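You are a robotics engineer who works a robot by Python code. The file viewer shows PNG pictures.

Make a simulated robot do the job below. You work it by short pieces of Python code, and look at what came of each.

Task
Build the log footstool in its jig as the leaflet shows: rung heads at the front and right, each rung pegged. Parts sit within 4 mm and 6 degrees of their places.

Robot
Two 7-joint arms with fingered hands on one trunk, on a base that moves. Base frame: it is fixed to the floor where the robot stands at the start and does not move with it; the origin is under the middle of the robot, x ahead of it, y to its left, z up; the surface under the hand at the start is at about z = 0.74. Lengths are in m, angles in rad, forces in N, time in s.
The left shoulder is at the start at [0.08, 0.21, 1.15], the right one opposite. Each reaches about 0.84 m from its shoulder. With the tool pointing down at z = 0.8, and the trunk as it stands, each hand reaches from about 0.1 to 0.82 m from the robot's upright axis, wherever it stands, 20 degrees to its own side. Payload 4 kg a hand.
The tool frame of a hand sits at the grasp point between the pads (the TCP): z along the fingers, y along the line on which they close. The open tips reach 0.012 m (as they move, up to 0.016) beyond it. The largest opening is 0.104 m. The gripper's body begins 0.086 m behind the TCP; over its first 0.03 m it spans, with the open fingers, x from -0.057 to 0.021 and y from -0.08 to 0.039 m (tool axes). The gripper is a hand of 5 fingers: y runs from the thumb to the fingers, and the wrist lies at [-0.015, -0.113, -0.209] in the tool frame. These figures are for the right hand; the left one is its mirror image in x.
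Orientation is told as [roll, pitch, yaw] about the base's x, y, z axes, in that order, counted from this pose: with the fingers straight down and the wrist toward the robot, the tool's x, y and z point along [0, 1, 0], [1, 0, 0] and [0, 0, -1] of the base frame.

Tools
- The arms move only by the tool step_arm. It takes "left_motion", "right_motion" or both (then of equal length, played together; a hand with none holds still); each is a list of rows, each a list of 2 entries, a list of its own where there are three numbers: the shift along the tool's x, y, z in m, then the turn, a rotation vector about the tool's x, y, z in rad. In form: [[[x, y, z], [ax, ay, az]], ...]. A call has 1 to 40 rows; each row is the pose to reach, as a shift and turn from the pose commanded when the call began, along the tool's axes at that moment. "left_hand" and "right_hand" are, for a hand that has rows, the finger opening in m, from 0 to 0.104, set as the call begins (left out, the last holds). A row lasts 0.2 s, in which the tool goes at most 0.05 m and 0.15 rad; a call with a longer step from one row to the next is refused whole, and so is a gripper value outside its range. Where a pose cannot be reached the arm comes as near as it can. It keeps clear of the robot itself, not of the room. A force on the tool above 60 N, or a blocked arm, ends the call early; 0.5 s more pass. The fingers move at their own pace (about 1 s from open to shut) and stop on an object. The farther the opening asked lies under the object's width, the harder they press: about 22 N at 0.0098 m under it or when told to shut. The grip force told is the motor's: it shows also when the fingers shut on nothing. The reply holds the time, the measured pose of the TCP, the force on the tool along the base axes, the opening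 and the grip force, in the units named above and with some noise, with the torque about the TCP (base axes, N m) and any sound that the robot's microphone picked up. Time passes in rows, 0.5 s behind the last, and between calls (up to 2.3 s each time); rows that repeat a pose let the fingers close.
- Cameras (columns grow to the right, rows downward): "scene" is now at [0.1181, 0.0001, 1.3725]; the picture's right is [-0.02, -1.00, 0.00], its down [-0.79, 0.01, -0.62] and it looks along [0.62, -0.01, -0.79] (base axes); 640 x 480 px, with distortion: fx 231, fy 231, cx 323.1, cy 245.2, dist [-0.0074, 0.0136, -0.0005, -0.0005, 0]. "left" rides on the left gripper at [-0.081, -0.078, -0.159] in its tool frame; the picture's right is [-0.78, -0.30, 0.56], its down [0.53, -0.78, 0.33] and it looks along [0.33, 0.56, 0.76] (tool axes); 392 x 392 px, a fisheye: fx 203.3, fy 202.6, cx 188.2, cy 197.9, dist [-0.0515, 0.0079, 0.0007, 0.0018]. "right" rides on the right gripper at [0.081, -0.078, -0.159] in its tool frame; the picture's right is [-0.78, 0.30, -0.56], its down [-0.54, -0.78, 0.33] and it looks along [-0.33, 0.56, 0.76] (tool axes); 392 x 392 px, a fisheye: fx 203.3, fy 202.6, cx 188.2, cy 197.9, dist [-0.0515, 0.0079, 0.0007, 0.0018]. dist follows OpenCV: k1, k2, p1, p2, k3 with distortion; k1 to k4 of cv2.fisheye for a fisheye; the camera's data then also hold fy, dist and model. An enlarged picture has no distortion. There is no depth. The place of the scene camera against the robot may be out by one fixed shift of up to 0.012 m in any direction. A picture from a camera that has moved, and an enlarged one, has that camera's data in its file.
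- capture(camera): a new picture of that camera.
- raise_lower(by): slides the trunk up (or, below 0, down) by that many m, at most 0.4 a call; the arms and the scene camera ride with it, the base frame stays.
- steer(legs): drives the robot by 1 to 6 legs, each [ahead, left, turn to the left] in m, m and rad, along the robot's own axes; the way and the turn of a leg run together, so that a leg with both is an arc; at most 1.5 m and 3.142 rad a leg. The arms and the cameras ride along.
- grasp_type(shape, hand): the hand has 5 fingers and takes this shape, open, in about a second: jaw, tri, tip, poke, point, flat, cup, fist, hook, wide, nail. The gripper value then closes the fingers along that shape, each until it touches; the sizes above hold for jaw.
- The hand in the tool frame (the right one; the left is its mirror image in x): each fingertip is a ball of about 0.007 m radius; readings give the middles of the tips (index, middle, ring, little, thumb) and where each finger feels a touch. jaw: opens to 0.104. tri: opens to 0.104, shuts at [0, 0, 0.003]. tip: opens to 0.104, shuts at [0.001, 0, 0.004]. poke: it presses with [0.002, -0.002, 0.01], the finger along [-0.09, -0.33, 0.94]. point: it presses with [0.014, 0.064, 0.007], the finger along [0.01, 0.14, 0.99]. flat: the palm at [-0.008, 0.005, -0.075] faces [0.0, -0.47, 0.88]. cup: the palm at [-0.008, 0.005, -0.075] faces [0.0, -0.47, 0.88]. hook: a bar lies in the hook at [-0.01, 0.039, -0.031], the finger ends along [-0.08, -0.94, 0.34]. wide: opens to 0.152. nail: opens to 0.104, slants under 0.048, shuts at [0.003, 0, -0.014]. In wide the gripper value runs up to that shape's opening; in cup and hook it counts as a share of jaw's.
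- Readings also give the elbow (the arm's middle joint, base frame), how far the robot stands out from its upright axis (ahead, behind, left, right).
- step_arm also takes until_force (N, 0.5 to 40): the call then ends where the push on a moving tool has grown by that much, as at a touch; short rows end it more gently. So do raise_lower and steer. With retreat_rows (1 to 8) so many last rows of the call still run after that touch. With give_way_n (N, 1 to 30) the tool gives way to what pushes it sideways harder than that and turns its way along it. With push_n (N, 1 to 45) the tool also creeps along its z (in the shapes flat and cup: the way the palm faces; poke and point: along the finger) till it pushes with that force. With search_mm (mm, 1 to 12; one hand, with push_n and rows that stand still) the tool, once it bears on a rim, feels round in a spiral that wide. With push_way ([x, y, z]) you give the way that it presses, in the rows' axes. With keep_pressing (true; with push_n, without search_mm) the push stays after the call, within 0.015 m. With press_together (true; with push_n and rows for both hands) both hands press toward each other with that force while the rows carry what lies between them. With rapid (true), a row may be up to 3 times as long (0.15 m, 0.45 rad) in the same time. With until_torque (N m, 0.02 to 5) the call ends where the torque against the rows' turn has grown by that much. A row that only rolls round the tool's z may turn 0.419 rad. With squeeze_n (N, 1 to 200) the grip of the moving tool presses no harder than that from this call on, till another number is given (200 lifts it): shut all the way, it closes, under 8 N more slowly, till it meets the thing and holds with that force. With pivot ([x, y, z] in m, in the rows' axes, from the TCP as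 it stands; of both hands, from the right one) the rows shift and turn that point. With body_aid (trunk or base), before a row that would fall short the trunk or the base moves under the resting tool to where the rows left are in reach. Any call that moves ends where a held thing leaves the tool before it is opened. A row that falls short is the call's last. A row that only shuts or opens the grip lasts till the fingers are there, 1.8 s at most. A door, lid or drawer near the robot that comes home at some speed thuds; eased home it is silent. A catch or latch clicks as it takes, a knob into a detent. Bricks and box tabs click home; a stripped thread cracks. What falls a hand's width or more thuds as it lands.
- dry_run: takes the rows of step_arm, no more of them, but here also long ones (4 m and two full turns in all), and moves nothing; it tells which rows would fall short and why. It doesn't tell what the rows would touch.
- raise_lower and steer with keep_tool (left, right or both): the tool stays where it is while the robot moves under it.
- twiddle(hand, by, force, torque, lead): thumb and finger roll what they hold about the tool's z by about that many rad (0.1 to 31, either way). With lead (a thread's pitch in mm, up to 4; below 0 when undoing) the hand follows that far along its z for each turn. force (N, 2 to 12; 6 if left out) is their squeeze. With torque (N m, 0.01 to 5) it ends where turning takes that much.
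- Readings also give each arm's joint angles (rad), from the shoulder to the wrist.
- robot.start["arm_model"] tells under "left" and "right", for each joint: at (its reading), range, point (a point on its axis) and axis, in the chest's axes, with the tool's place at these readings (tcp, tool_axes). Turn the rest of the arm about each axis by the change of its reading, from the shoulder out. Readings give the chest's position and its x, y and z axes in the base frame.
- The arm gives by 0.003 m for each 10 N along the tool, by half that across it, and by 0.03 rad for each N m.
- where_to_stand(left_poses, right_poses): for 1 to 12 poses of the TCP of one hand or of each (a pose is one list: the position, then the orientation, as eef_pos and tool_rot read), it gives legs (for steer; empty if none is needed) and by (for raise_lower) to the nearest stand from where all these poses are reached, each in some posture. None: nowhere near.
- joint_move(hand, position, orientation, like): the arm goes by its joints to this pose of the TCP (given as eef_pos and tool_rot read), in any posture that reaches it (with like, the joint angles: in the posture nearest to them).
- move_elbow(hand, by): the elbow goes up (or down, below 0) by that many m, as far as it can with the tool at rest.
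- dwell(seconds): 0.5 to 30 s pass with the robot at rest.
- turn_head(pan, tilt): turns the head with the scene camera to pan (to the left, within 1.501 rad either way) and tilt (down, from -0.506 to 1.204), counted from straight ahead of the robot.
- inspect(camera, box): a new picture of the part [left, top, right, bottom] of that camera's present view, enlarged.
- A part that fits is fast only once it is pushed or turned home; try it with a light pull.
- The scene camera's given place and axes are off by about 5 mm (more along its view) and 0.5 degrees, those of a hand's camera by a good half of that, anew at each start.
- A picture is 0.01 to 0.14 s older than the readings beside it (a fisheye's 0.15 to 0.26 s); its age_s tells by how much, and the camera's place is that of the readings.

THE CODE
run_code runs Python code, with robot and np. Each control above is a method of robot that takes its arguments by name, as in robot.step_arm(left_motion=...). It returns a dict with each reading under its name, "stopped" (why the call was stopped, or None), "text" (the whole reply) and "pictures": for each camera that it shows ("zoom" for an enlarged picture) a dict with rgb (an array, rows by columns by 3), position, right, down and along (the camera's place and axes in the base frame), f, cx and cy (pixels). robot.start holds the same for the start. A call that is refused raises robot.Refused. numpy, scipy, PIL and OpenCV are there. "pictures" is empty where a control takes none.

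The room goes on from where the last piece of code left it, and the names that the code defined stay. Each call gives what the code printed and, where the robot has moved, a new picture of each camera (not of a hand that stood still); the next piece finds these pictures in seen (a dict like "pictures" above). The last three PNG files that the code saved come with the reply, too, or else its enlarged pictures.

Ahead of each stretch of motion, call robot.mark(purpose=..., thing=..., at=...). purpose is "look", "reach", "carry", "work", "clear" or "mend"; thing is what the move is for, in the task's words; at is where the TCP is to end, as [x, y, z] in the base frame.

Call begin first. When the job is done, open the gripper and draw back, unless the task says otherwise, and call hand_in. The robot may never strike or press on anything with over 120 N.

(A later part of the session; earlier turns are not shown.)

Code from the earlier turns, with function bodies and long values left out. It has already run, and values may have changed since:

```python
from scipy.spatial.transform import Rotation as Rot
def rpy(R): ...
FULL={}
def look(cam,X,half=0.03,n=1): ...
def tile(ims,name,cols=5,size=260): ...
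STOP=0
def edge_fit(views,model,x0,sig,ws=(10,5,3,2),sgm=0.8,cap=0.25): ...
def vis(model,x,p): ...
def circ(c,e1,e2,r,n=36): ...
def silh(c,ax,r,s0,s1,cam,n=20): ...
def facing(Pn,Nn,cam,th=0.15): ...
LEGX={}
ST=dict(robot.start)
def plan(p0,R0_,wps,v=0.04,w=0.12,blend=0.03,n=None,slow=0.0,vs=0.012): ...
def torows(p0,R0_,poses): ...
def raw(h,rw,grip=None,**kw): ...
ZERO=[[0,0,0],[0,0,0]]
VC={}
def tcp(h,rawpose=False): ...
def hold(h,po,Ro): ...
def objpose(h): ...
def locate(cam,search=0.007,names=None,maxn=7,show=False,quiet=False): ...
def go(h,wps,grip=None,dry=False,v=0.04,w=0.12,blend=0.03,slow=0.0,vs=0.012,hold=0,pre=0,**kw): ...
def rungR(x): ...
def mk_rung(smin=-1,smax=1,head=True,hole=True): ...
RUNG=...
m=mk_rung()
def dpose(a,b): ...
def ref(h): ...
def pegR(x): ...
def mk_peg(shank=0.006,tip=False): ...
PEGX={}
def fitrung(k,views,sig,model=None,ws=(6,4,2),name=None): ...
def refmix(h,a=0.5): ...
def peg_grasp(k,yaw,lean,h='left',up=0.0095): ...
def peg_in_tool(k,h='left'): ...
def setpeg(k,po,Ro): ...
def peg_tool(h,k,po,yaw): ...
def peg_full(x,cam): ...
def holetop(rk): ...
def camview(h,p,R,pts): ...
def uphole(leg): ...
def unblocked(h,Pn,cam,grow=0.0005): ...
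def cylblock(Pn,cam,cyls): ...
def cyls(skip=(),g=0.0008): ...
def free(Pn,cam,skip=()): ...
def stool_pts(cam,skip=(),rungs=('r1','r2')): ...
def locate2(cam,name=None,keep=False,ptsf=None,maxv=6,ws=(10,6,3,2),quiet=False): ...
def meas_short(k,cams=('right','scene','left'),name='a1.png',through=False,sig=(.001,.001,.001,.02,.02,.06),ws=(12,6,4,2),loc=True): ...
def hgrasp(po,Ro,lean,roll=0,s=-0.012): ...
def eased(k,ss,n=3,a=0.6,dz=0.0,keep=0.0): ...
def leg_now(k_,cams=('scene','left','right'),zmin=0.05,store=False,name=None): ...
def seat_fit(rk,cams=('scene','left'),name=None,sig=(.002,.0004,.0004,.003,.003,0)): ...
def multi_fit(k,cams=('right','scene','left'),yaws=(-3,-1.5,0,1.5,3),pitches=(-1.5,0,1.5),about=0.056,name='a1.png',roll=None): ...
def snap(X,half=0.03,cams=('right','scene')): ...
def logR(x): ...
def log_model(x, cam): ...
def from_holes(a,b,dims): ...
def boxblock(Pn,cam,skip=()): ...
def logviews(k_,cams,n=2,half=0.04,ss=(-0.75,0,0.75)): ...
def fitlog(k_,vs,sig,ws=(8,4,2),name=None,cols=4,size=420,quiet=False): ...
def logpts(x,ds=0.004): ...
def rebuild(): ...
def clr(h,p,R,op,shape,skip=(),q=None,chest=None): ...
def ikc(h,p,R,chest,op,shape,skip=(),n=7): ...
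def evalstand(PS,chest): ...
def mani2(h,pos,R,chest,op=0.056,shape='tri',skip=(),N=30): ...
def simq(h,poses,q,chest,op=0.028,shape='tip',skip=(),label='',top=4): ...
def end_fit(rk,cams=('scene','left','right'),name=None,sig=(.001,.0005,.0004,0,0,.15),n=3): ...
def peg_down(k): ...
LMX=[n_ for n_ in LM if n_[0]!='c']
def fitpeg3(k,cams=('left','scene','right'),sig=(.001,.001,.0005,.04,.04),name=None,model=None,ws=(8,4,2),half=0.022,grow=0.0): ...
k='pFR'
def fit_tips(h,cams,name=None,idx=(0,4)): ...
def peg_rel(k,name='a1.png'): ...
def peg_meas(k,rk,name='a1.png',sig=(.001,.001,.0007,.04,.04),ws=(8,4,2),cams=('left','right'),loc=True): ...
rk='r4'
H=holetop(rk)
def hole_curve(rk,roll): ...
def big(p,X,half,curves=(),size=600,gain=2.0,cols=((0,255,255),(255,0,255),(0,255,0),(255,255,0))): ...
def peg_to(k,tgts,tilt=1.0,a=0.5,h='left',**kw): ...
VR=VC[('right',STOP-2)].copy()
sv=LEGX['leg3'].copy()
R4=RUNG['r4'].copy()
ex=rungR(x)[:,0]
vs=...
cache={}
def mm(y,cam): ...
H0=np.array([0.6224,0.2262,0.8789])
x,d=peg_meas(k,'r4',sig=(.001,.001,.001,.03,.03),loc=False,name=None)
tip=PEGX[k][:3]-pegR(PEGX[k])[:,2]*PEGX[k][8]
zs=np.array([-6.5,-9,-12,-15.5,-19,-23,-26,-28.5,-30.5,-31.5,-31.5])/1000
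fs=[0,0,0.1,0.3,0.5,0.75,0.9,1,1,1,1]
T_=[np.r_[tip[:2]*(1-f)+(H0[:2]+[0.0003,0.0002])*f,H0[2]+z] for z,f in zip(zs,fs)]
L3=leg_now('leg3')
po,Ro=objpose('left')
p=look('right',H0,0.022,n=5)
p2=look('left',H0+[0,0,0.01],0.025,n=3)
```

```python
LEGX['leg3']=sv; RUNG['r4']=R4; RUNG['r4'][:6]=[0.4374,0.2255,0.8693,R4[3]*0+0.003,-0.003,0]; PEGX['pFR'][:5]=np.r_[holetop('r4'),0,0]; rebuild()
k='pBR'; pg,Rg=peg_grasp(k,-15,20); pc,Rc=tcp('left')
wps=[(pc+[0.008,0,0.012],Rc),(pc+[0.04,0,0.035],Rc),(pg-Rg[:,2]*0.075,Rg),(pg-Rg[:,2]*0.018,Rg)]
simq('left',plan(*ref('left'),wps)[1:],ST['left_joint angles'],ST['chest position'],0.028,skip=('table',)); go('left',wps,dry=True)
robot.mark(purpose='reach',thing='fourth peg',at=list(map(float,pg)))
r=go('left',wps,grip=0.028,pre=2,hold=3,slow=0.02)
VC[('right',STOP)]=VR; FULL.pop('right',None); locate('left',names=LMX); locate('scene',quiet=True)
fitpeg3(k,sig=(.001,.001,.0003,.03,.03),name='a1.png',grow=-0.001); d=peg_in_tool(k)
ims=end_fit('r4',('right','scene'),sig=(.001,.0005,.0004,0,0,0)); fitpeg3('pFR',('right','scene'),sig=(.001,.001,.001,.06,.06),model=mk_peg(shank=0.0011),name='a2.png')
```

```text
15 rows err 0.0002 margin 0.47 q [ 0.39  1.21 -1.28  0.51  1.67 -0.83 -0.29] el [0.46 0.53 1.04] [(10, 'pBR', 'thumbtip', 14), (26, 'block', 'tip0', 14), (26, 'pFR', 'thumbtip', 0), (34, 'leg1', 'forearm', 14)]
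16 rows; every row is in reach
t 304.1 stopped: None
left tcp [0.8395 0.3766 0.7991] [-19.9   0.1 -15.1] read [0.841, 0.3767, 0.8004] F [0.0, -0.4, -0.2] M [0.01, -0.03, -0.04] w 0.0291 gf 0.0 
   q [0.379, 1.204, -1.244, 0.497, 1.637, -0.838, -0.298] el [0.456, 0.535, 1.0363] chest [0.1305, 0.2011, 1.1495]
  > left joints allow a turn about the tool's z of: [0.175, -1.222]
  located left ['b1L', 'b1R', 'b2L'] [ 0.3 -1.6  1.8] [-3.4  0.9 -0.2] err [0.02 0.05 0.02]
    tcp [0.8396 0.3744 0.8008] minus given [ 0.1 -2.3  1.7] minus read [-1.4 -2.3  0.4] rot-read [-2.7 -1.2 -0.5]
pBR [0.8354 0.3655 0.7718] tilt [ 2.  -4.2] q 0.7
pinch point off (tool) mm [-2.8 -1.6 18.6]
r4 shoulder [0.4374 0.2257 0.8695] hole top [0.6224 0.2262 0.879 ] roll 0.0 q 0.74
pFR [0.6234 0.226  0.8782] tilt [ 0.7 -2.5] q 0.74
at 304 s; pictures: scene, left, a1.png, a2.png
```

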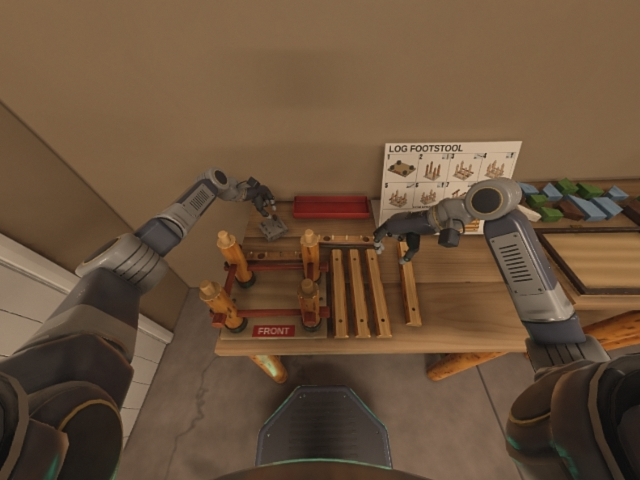

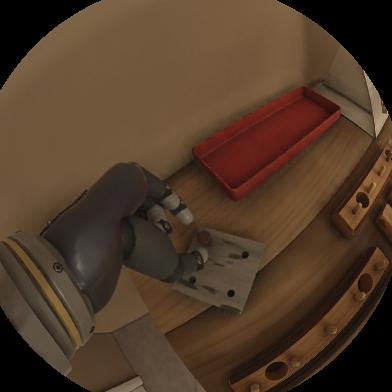

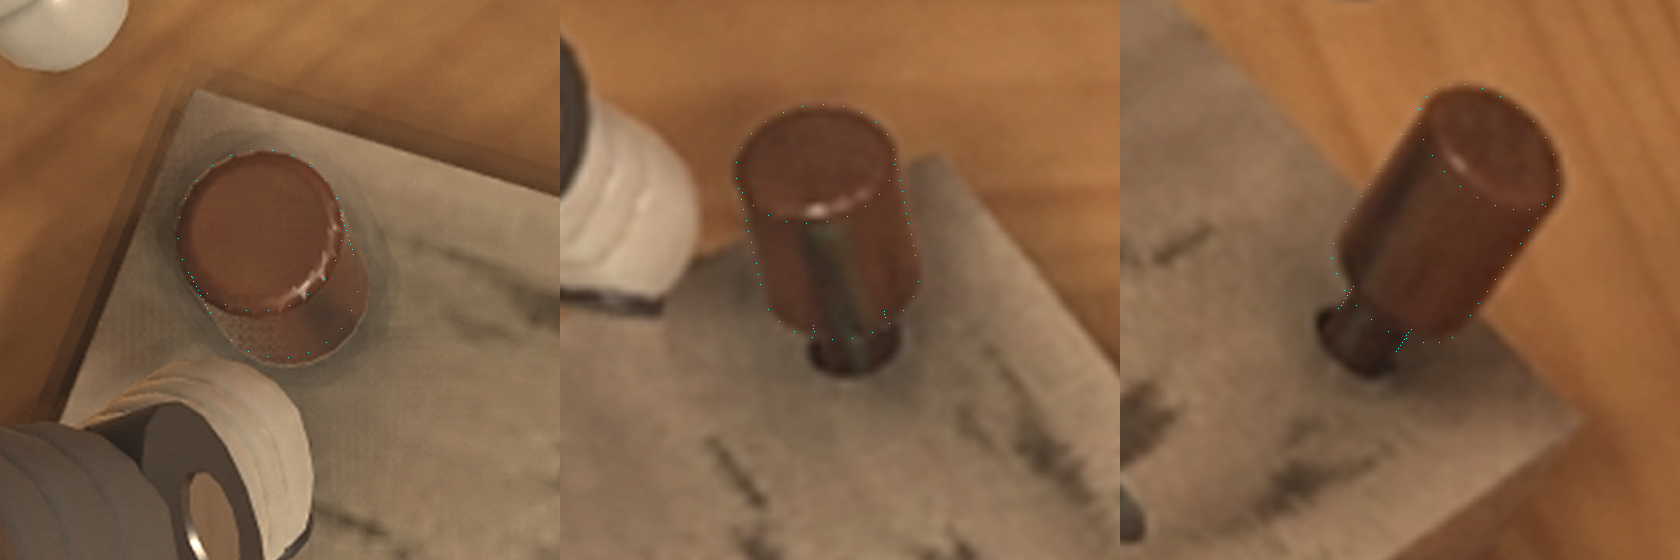

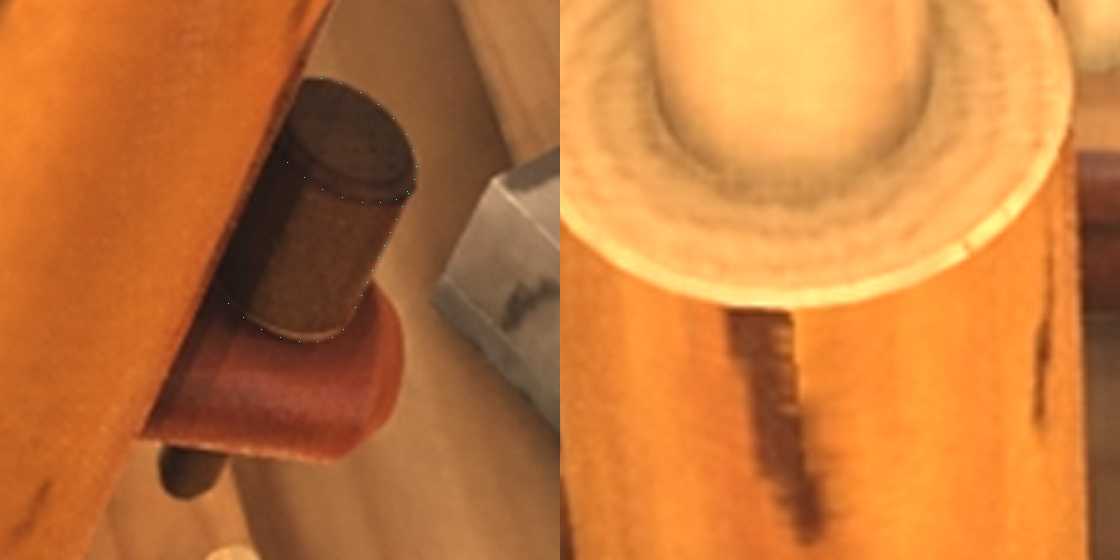

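```python
PEGX[k][3:5]=[0.01,-0.015]; fitpeg3(k,sig=(.001,.001,.0003,.008,.008),grow=-0.001); d=peg_in_tool(k)
pc,Rc=tcp('left'); p0,Rn=refmix('left',0.5); print(dpose(tcp('left'),ref('left')))
tgt=pc+Rc@(d+[-0.0005,0,0])
raw('left',torows(p0,Rn,[(p0+(tgt-p0)*f,Rn) for f in (0.35,0.75,1,1,1,1)]))
a_,s_,h_,u,w=peg_rel(k)
```

```text
pBR [0.8355 0.3654 0.7717] tilt [ 1.4 -4.5] q 0.61
pinch point off (tool) mm [-2.8 -1.5 18.6]
(array([ 1.2,  2.1, -0.6]), array([ 0.9,  1.8, -0.5]))
t 305.4 stopped: None
left tcp [0.8377 0.3673 0.7844] [-19.9  -0.  -15.2] read [0.8372, 0.3668, 0.7847] F [0.5, 0.1, 0.0] M [0.02, 0.03, 0.0] w 0.0291 gf 0.1 
   q [0.365, 1.175, -1.243, 0.496, 1.625, -0.808, -0.3] el [0.4563, 0.5296, 1.0277] chest [0.1305, 0.2011, 1.1495]
  > left joints allow a turn about the tool's z of: [0.175, -1.222]
pBR [0.8348 0.3654 0.7723] tilt [ 1.4 -2.3] q 0.75
pinch point off (tool) mm [ 0.4 -0.8  0.2]
tip 0 seen-model (tool) mm [ 1.4 -1.1 -0.5] r 0.0068 0.68
tip 4 seen-model (tool) mm [-0.1 -0.1 -0.7] r 0.0072 0.75
peg from the middle of the tips: along -0.7 sideways 0.8 height on head 10.0 tracking [ 0.8 -0.2  0.4]
at 305 s; pictures: scene, left, a1.png
```

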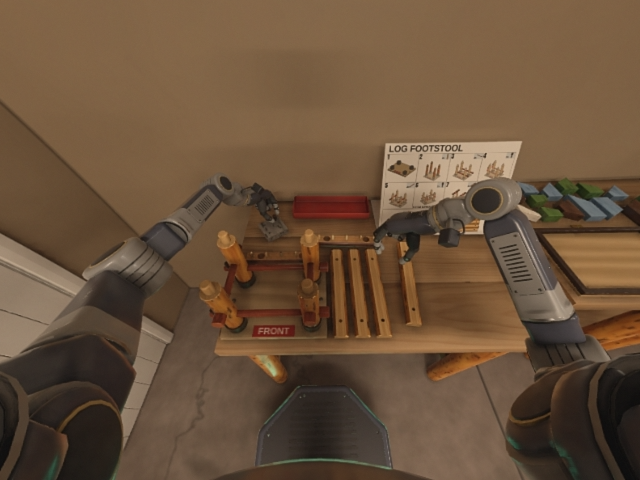

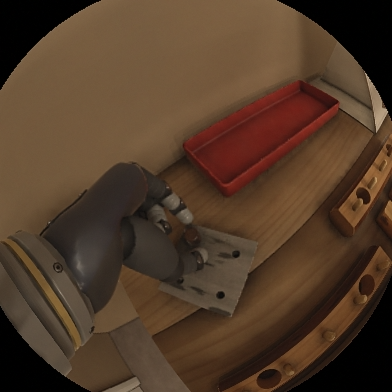

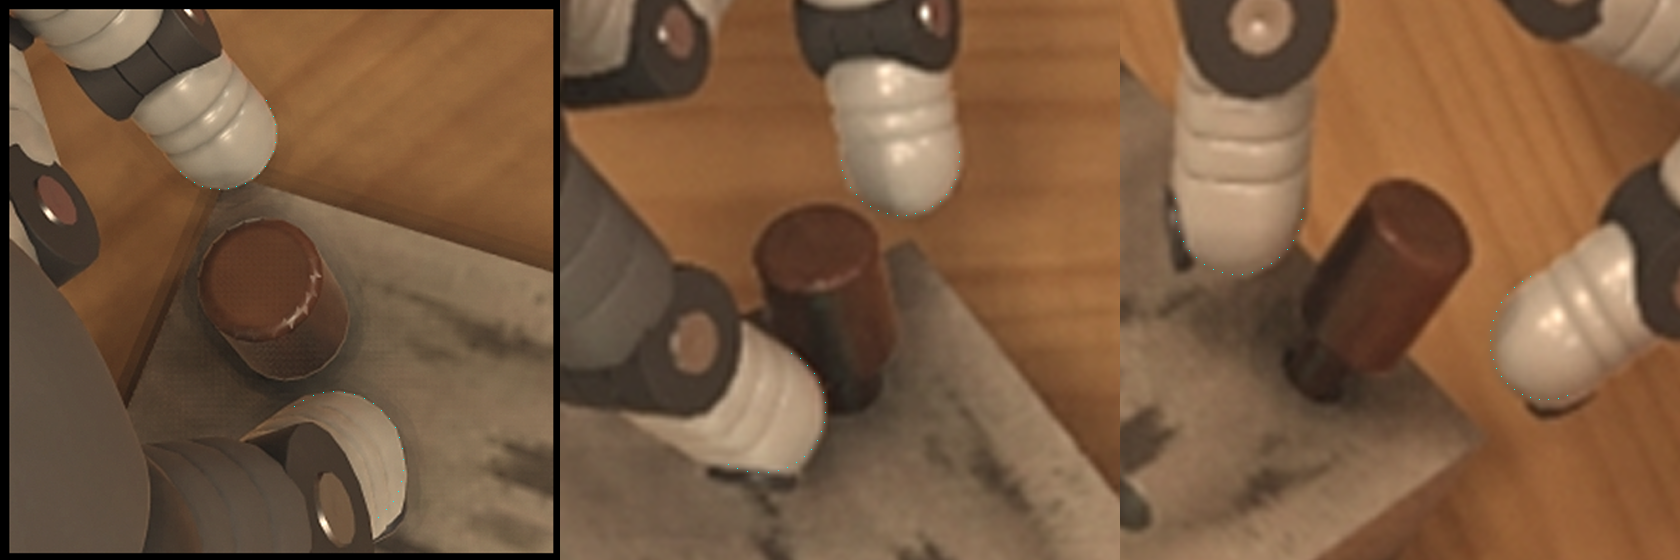

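```python
r=raw('left',[ZERO]*6,grip=0.0,squeeze_n=7.5); print(r['left_fingertips'][0],r['left_fingertips'][4])
locate('left',names=LMX,quiet=True); locate('scene',quiet=True); VC[('right',STOP)]=VR; FULL.pop('right',None)
PEGX[k][3:5]=[0.01,-0.015]; fitpeg3(k,sig=(.001,.001,.0002,.015,.015),name='a1.png',grow=0.0); d=peg_in_tool(k)
PEGX[k][8]=0.0265; PEGX[k][3:5]*=0.5; hold('left',PEGX[k][:3],pegR(PEGX[k])); H=holetop('r3')
pt,Rt_=peg_tool('left',k,H+[0.005,0,0.036],-90); pc,Rc=tcp('left'); print(pt,np.degrees(rpy(Rt_)))
wps=[(pc+[0.0,0,0.065],Rc),(pt+[0.045,-0.008,0.008],Rt_),(pt,Rt_)]
simq('left',plan(*ref('left'),wps),ST['left_joint angles'],ST['chest position'],0.01,skip=(k,'block','table')); go('left',wps,dry=True)
```

```text
t 307.5 stopped: None
left tcp [0.8377 0.3673 0.7844] [-19.9  -0.  -15.2] read [0.8372, 0.3668, 0.7847] F [-0.6, -0.6, 0.8] M [-0.01, -0.02, -0.03] w 0.009 gf 7.2 
   q [0.365, 1.175, -1.243, 0.496, 1.625, -0.808, -0.3] el [0.4562, 0.5284, 1.0282] chest [0.1305, 0.2011, 1.1495]
  > left_touch: [[-0.0006, 0.0057, 0.0042], -, -, -, [0.0001, -0.0079, 0.0026]]
  > left joints allow a turn about the tool's z of: [0.175, -1.222]
[-0.0013, 0.011, 0.0035] [-0.001, -0.0132, 0.0038]
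pBR [0.8355 0.3655 0.7723] tilt [ 2.9 -1.1] q 0.68
pinch point off (tool) mm [0.3 0.1 0.2]
[0.6281 0.4245 0.9277] [-21.5487   0.2157 -90.004 ]
 16 rows err 0.0002 margin 0.12 q [ 0.65  1.33 -1.19  0.87  1.87 -1.87 -1.14] el [0.43 0.6  1.07] [(9, 'leg1', 'thumbtip', 15), (30, 'tray', 'tip0', 0), (39, 'r3', 'thumbtip', 15), (52, 'leg2', 'upperarm', 0)]
16 rows; every row is in reach
at 308 s; pictures: scene, left, a1.png
```

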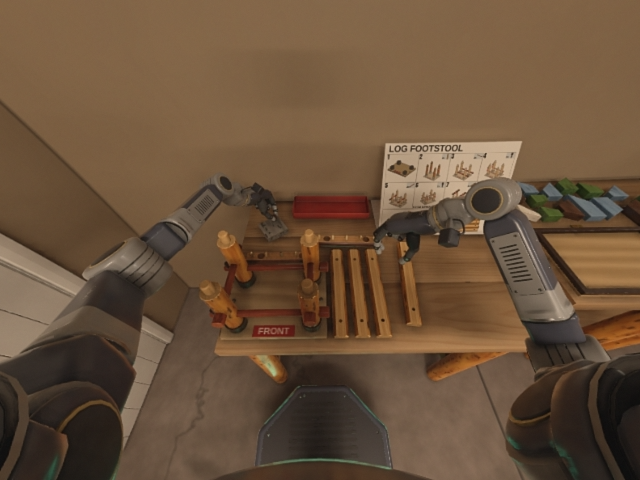

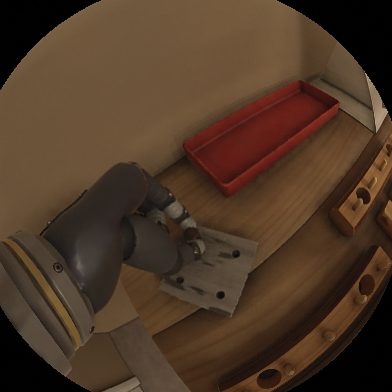

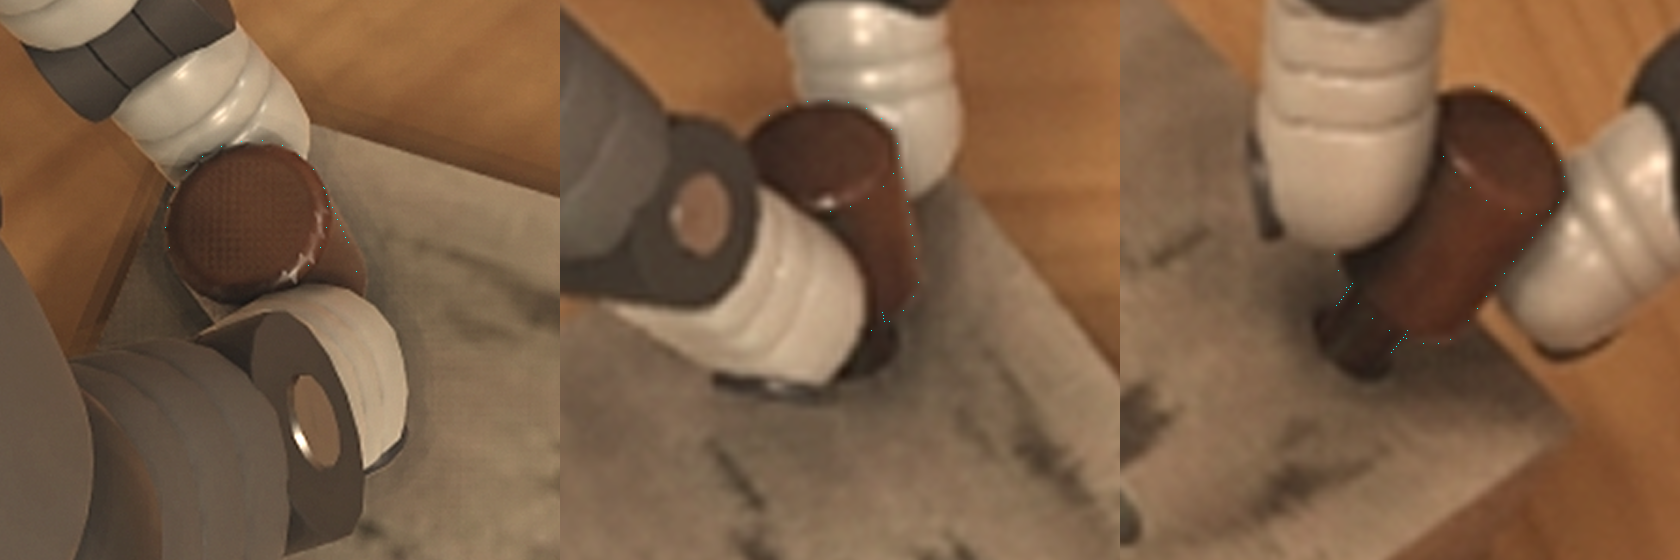

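```python
wps=[(pc+[0.0,0,0.065],Rc),(pt+[0.035,-0.004,0.005],Rt_)]
robot.mark(purpose='carry',thing='fourth peg',at=list(map(float,pt-[0.005,0,0.036])))
r=go('left',wps,hold=2,blend=0.02,squeeze_n=11); print(r['left_fingertips'][0],r['left_fingertips'][4])
def peg_meas3(k,rk,name='a1.png',sig=(.001,.001,.0007,.04,.04),ws=(8,4,2),cams=('left','right','scene'),loc=True,X=None):
    if loc:
        locate('scene',quiet=True); locate('left',names=LMX); VC[('right',STOP)]=VR; FULL.pop('right',None)
        po,Ro=objpose('left'); setpeg(k,po,Ro); print('by hand',((po-holetop(rk))*1000).round(1))
    H=holetop(rk); X=PEGX[k][:3]-[0,0,0.008]; vs=[v for v in [look(c_,X,0.03,n=4) for c_ in cams] if v is not None]; cache={}
    def mm(x,cam):
        Pn,T,Wm=peg_full(x,cam); key=tuple(cam.round(4))
        if key not in cache: cache[key]=unblocked('left',Pn,cam,-0.0003)*cylblock(Pn,cam,cyls((k,),0.0003))
        return Pn,T,Wm*cache[key]*(Pn[:,2]>H[2]+0.0003)
    x,q=edge_fit(vs,mm,PEGX[k],list(sig)+[0]*(9-len(sig)),ws=ws); PEGX[k]=x; tip=x[:3]-pegR(x)[:,2]*x[8]
    print(k,'head',((x[:3]-H)*1000).round(2),'TIP-HOLE',((tip-H)*1000).round(2),'tilt',np.degrees(x[3:5]).round(1),'q',q,'len',x[8].round(4))
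    hm=mk_rung(smin=RUNG[rk][6]-0.016,head=False)
    if name: tile([big(p,X,0.032,[vis(mm,x,p),vis(hm,RUNG[rk],p)],gain=1.7) for p in vs],name,len(vs),600)
    return x,tip-H
x,d=peg_meas3(k,'r3')
```

```text
t 311.2 stopped: None
left tcp [0.6663 0.4206 0.9324] [-22.1   0.4 -89.8] read [0.6664, 0.422, 0.9317] F [0.1, -0.3, -0.2] M [0.02, -0.03, 0.01] w 0.0091 gf 10.7 
   q [0.487, 1.408, -1.204, 0.586, 1.876, -1.885, -1.25] el [0.4587, 0.5675, 1.0999] chest [0.1307, 0.2008, 1.1523]
  > left_touch: [[-0.0007, 0.0077, 0.0046], -, -, -, [-0.0019, -0.0076, 0.0038]]
  > left joints allow a turn about the tool's z of: [0.175, -3.491]
[-0.0025, 0.0112, 0.0036] [-0.0015, -0.0117, 0.0035]
  located left ['b1R', 's1b', 's1f', 's2b', 'b2R', 's3b', 's3f'] [-1.4 -0.9  0.6] [-0.2 -1.4 -1.7] err [0.07 0.19 0.   0.15 0.13 0.2  0.08]
    tcp [0.665  0.4197 0.933 ] minus given [-1.3 -0.9  0.6] minus read [-1.4 -2.3  1.3] rot-read [ 2.5 -1.1 -2.7]
by hand [41.8 -4.8 41.3]
pBR head [40.71 -4.22 41.68] TIP-HOLE [40.1  -3.   15.22] tilt [2.6 1.3] q 0.79 len 0.0265
at 311 s; pictures: scene, left, a1.png
```

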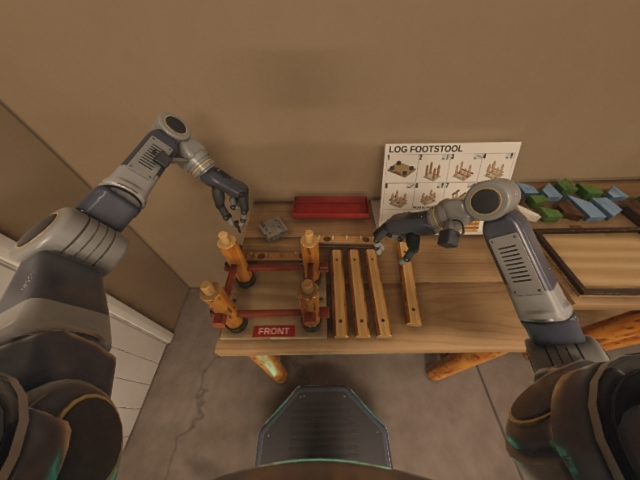

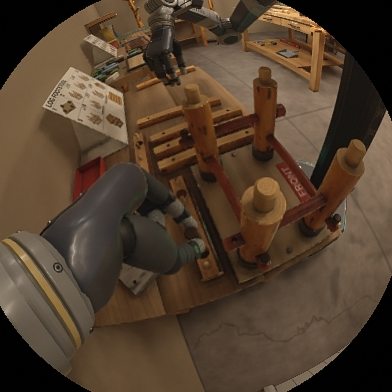

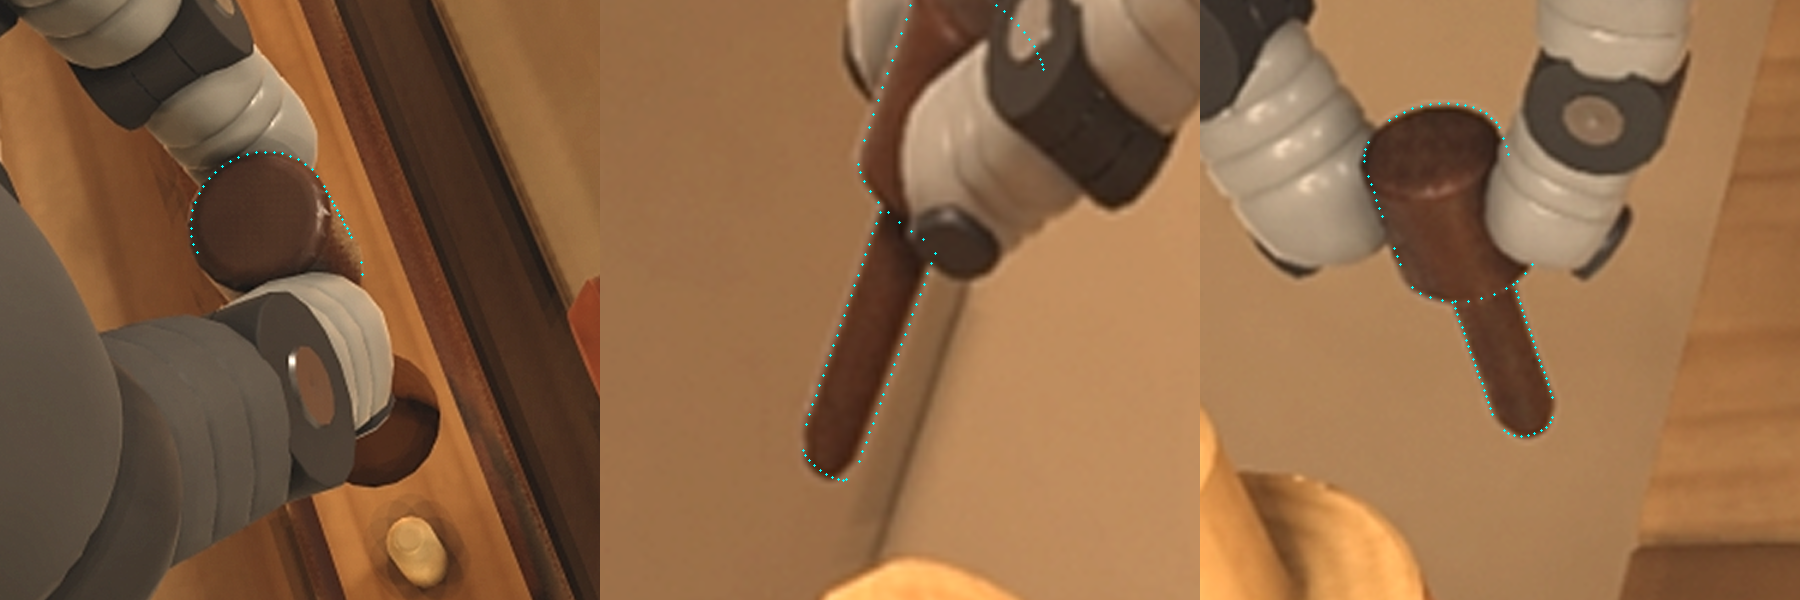

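```python
ims=end_fit('r3',('left','right','scene')); tile(ims,'a2.png',3,500); H=holetop('r3'); RUNG['r3'][5]*=1.0
x=PEGX[k]; tip=x[:3]-pegR(x)[:,2]*x[8]
T_=[tip+(H+[0.001,0,0.008]-tip)*f for f in (0.12,0.4,0.72,0.93)]+[H+[0.0004,0,g] for g in (0.0055,0.003,0.002,0.002,0.002)]
r=peg_to(k,T_,tilt=0.9,a=0.7)
x,d=peg_meas3(k,'r3',sig=(.001,.001,.0007,.008,.015),cams=('left','right'))
```

```text
r3 shoulder [0.4375 0.4253 0.8692] hole top [0.6225 0.4251 0.8786] roll 0.1 q 0.74
t 313.1 stopped: None
left tcp [0.6246 0.4285 0.9186] [-20.7  -2.2 -89.9] read [0.6252, 0.4271, 0.9197] F [0.8, -0.8, 0.3] M [-0.02, -0.03, 0.0] w 0.0097 gf 11.3 
   q [0.675, 1.307, -1.211, 0.89, 1.895, -1.834, -1.171] el [0.4186, 0.6103, 1.0684] chest [0.1304, 0.2004, 1.153]
  > left_touch: [[-0.0011, 0.007, 0.0035], -, -, -, [-0.0019, -0.0067, 0.0029]]
  > left joints allow a turn about the tool's z of: [0.349, -3.665]
[-0.0025, 0.0112, 0.0036] [-0.0022, -0.0115, 0.0026]
  located left ['s1b', 's1f', 's2b', 's3b', 's3f', 's4f', 's4b'] [-0.1 -2.3  1.3] [0.2 1.  0.4] err [0.19 0.   0.06 0.08 0.11 0.13 0.01]
    tcp [0.6243 0.4262 0.9199] minus given [-0.3 -2.3  1.3] minus read [-0.9 -0.9  0.2] rot-read [0.5 2.  1.9]
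by hand [ 0.2  1.8 28.8]
pBR head [-0.28  2.19 28.41] TIP-HOLE [-0.42  4.43  2.01] tilt [4.8 0.3] q 0.77 len 0.0265
at 313 s; pictures: scene, left, a2.png, a1.png
```

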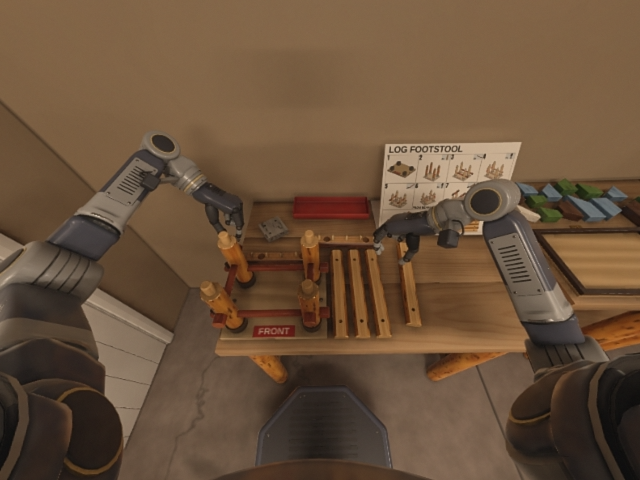

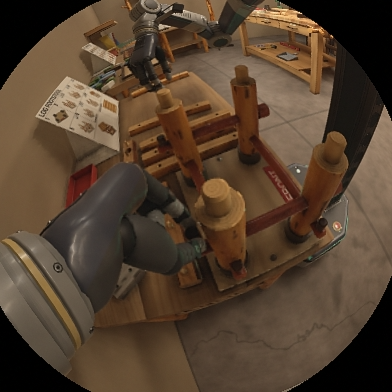

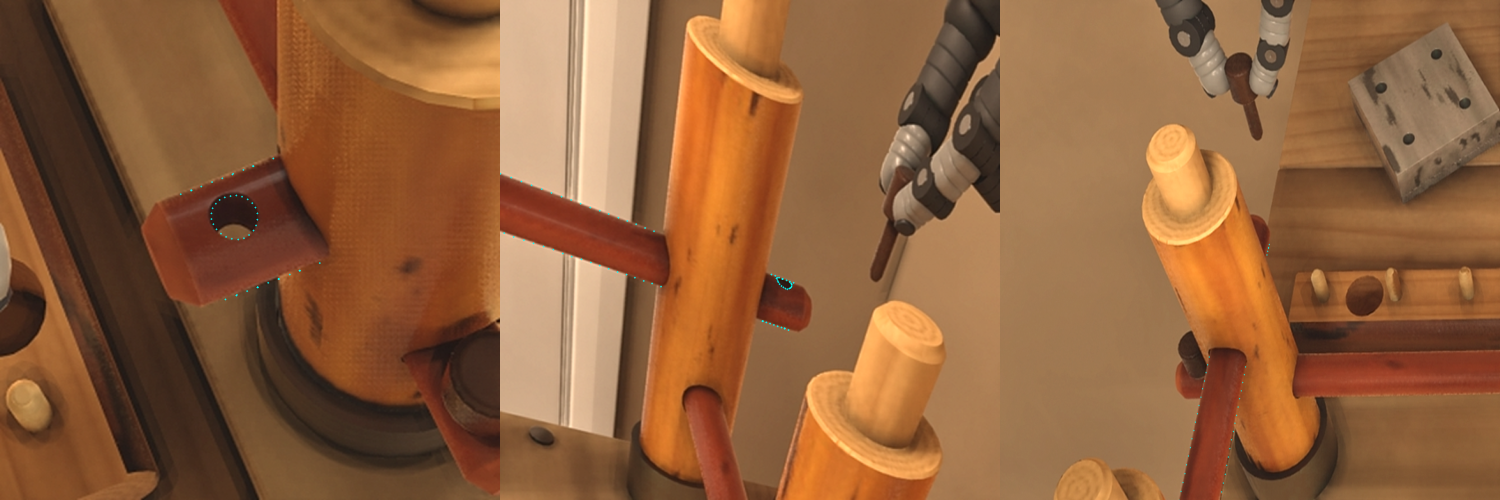

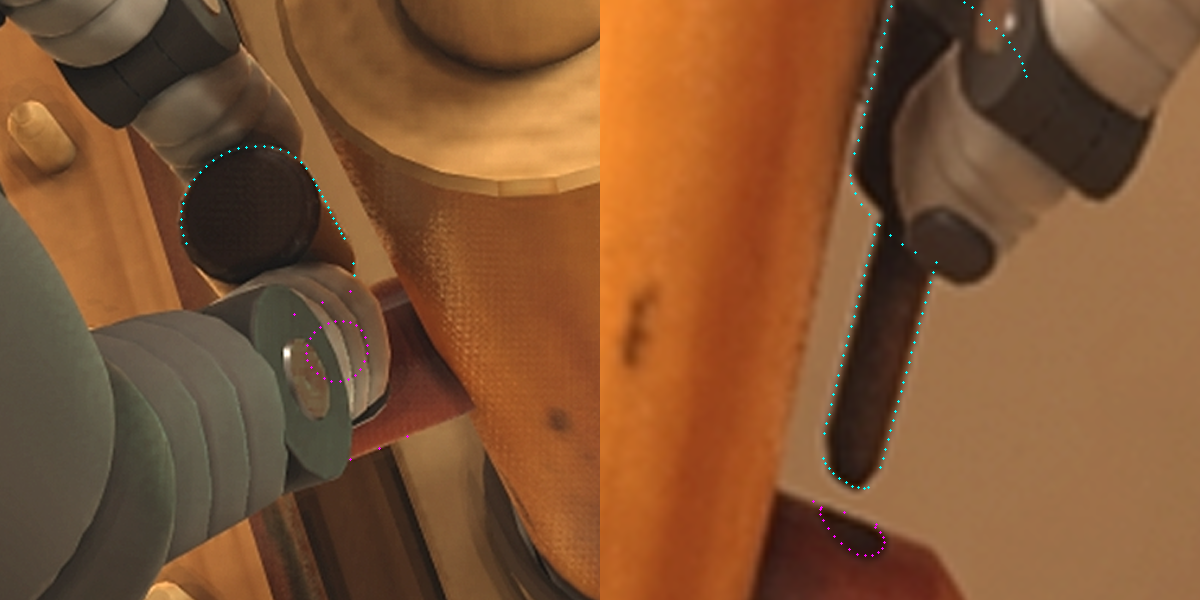

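```python
locate2('left',keep=True,ws=(6,3,2)); locate('right'); locate2('right',keep=True,ws=(6,3,2))
po,Ro=objpose('left'); setpeg(k,po,Ro); print('by hand',((po-H)*1000).round(1),np.degrees(PEGX[k][3:5]).round(1))
x,d=peg_meas3(k,'r3',sig=(.001,.001,.001,0,.015),cams=('left','right','scene'),loc=False); print(dpose(tcp('left'),ref('left')))
```

```text
located2 left 735 pts 6 views q 0.7 [-1.  -3.2  1.8] [ 2.9 -1.2  0.2] ('tcp', array([0.6239, 0.4259, 0.9202]), 'minus read', array([-1.3, -1.2,  0.5]))
  located right ['s3f', 's4f', 's2f', 's3b', 's4b', 's1b', 'b1R'] [ 0.4  0.4 -1.2] [-0.2  1.2 -0.3] err [0.08 0.06 0.02 0.07 0.09 0.07 0.06]
    tcp [0.5699 0.0257 0.9104] minus given [ 0.2  0.4 -1.3] minus read [-1.1 -0.2  0.4] rot-read [2.7 0.6 1.4]
  located2 right 649 pts 6 views q 0.69 [ 0.   1.1 -0.6] [-3.4  0.9 -1. ] ('tcp', array([0.5696, 0.0257, 0.9109]), 'minus read', array([-1.4, -0.2,  0.9]))
by hand [-0.3  1.4 29. ] [ 0.2 -0.1]
pBR head [-0.87  1.34 29.24] TIP-HOLE [-1.52  1.44  2.75] tilt [0.2 1.4] q 0.76 len 0.0265
(array([-0.3,  0.7,  1.2]), array([-2.2, -2.6, -2.3]))
at 313 s; pictures: scene, a1.png
```

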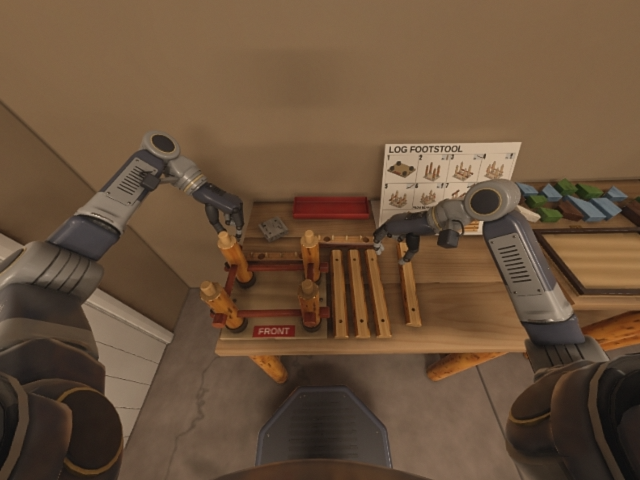

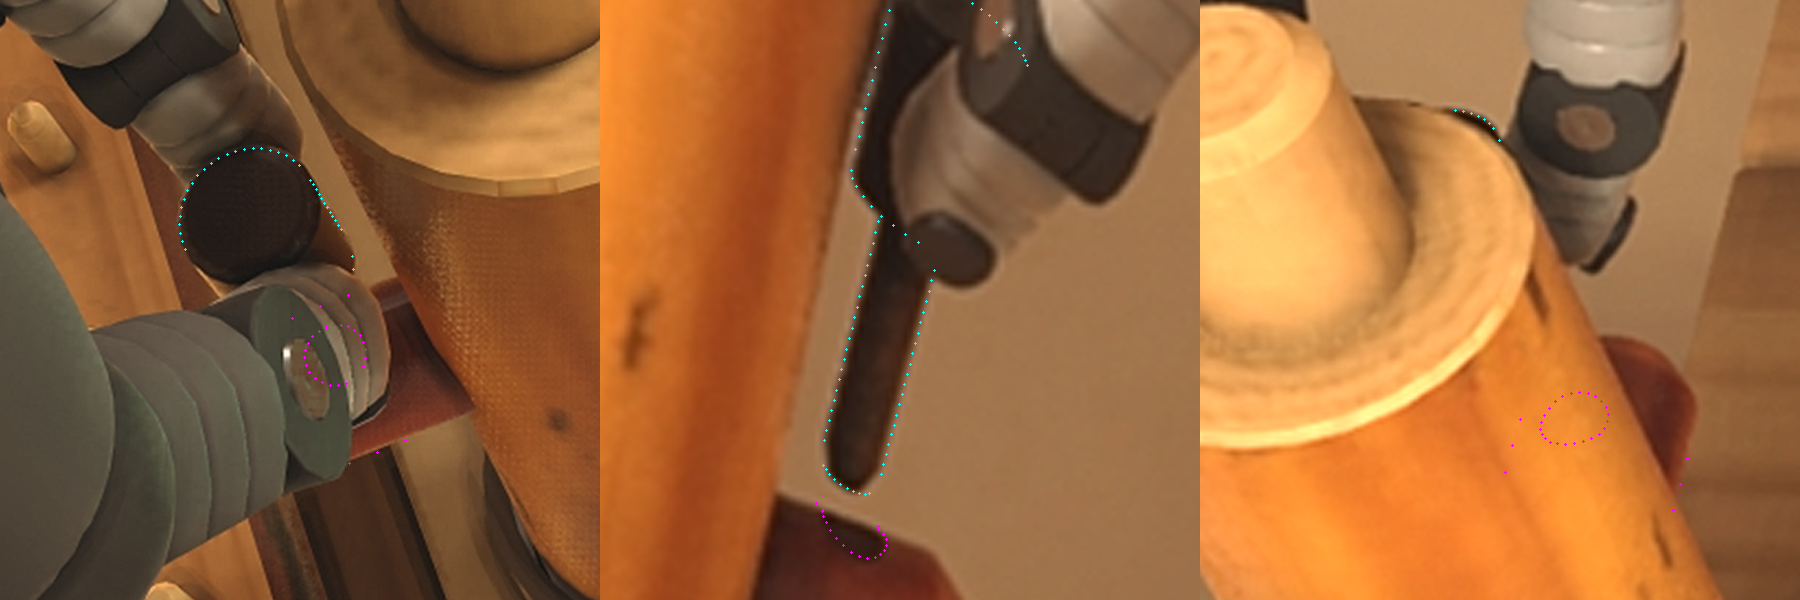

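```python
PEGX[k][4]=0.012
r=peg_to(k,[H+[0,-0.0003,g] for g in (0.002,0.0008,0.0004,0.0004,0.0004)],tilt=0.0,a=0.3)
def loc_all():
    locate('scene',quiet=True); locate('left',names=LMX,quiet=True); v1=VC[('left',STOP)].copy(); locate2('left',keep=True,ws=(6,3,2),quiet=True); VC[('left',STOP)]=(v1+VC[('left',STOP)])/2; FULL.pop('left',None)
    locate('right',quiet=True); locate2('right',keep=True,ws=(6,3,2),quiet=True)
loc_all(); po,Ro=objpose('left'); setpeg(k,po,Ro); print('by hand',((po-H)*1000).round(1),np.degrees(PEGX[k][3:5]).round(1))
x,d=peg_meas3(k,'r3',sig=(.001,.001,.001,0,.015),cams=('left','right'),loc=False); print(dpose(tcp('left'),ref('left')))
```

```text
t 314.2 stopped: None
left tcp [0.6267 0.4245 0.9164] [-20.7  -2.2 -89.9] read [0.6267, 0.4249, 0.9159] F [0.6, 0.2, -1.0] M [-0.03, -0.01, -0.02] w 0.0097 gf 11.0 
   q [0.668, 1.304, -1.211, 0.885, 1.892, -1.829, -1.175] el [0.4191, 0.6047, 1.0661] chest [0.1304, 0.2004, 1.153]
  > left_touch: [[-0.0008, 0.0067, 0.0042], -, -, -, [-0.0021, -0.0078, 0.0029]]
  > left joints allow a turn about the tool's z of: [0.349, -3.665]
[-0.0025, 0.0112, 0.0036] [-0.0022, -0.0115, 0.0026]
by hand [ 0.6 -0.6 26.5] [0.2 0.7]
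pBR head [ 0.61 -0.75 26.11] TIP-HOLE [-0.3  -0.67 -0.38] tilt [0.2 2. ] q 0.74 len 0.0265
(array([ 0.1,  0.1, -0.7]), array([-1.2, -1.4, -2. ]))
at 314 s; pictures: scene, left, a1.png
```

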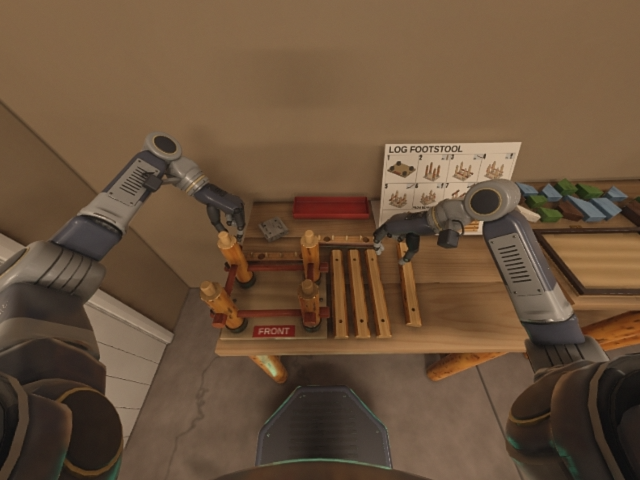

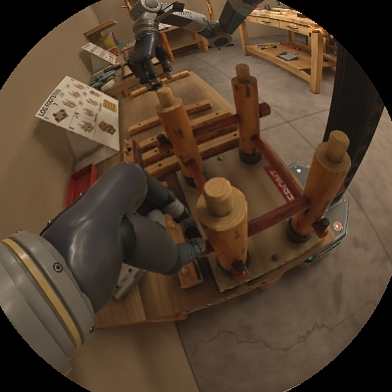

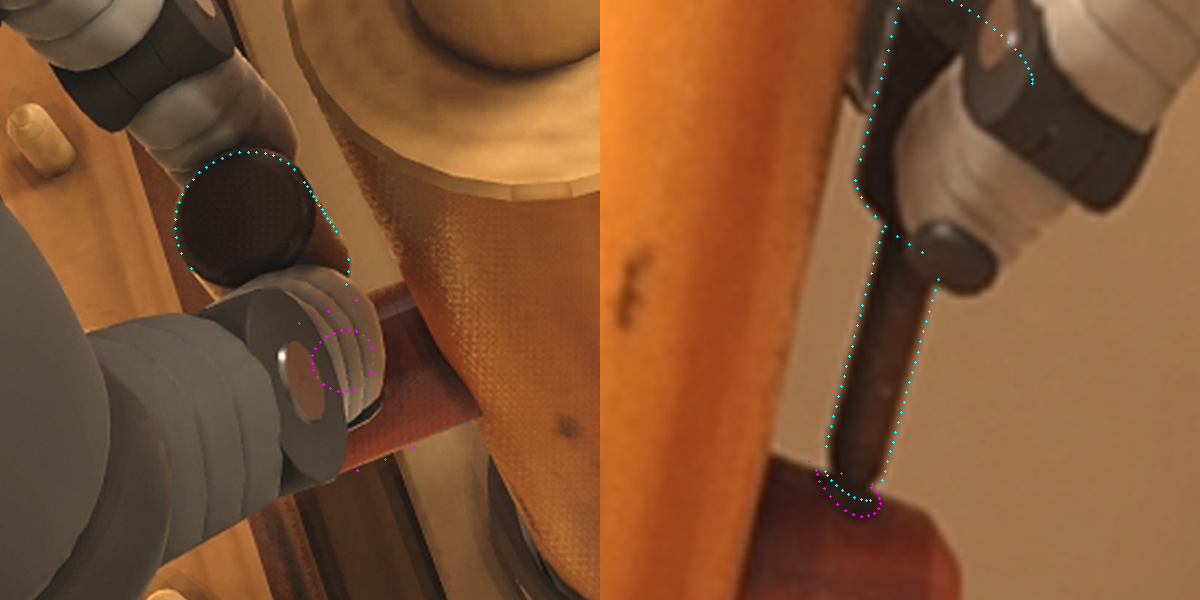

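```python
tip=PEGX[k][:3]-pegR(PEGX[k])[:,2]*PEGX[k][8]
robot.mark(purpose='work',thing='fourth peg into the left short rung',at=[0.625,0.425,0.89])
zs=np.array([-1.8,-3.5,-5.5,-8,-11,-15,-19,-23,-26,-28.5,-30.5,-31.5,-31.5])/1000
T_=[np.r_[tip[:2]+[0.0002,0.0002],H[2]+z] for z in zs]
r=peg_to(k,T_,tilt=0.0,a=0.9,until_force=6,squeeze_n=12)
loc_all(); po,Ro=objpose('left'); print('by hand',((po-H)*1000).round(1)); L1=leg_now('leg1')
p=look('right',H,0.022,n=5); p2=look('left',H+[0,0,0.01],0.025,n=3); tile([big(p,H+[0,0,0.004],0.028),big(p2,H+[0,0,0.01],0.028)],'a1.png',2,700)
```

```text
t 317.4 stopped: stopped in row 13 (left hand): the force on the tool changed by as much as was asked; the commanded pose now lies on the row's line, as far along as the tool got
left tcp [0.6276 0.4245 0.889 ] [-20.7  -2.2 -89.8] read [0.6271, 0.4241, 0.8896] F [-0.3, -0.1, 1.8] M [0.01, 0.0, 0.0] w 0.0085 gf 12.0 
   q [0.656, 1.258, -1.22, 0.855, 1.852, -1.803, -1.22] el [0.4164, 0.5991, 1.0573] chest [0.1301, 0.2003, 1.1529]
  > left_touch: [[-0.0013, 0.0069, 0.0037], -, -, -, [-0.0007, -0.0068, 0.0028]]
  > left joints allow a turn about the tool's z of: [0.349, -3.665]
  > stopped in row 13 (left hand): the force on the tool changed by as much as was asked; the commanded pose now lies on the row's line, as far along as the tool got
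[-0.0011, 0.0109, 0.0038] [-0.0009, -0.0117, 0.0027]
by hand [ 1.4 -0.9 -1. ]
leg1 base-cup [-1.1 -0.7] z 0.7576 tilt [-0.09  0.42] top-cup [ 0.5 -0.3] 0.76
at 317 s; pictures: scene, left, a1.png
```

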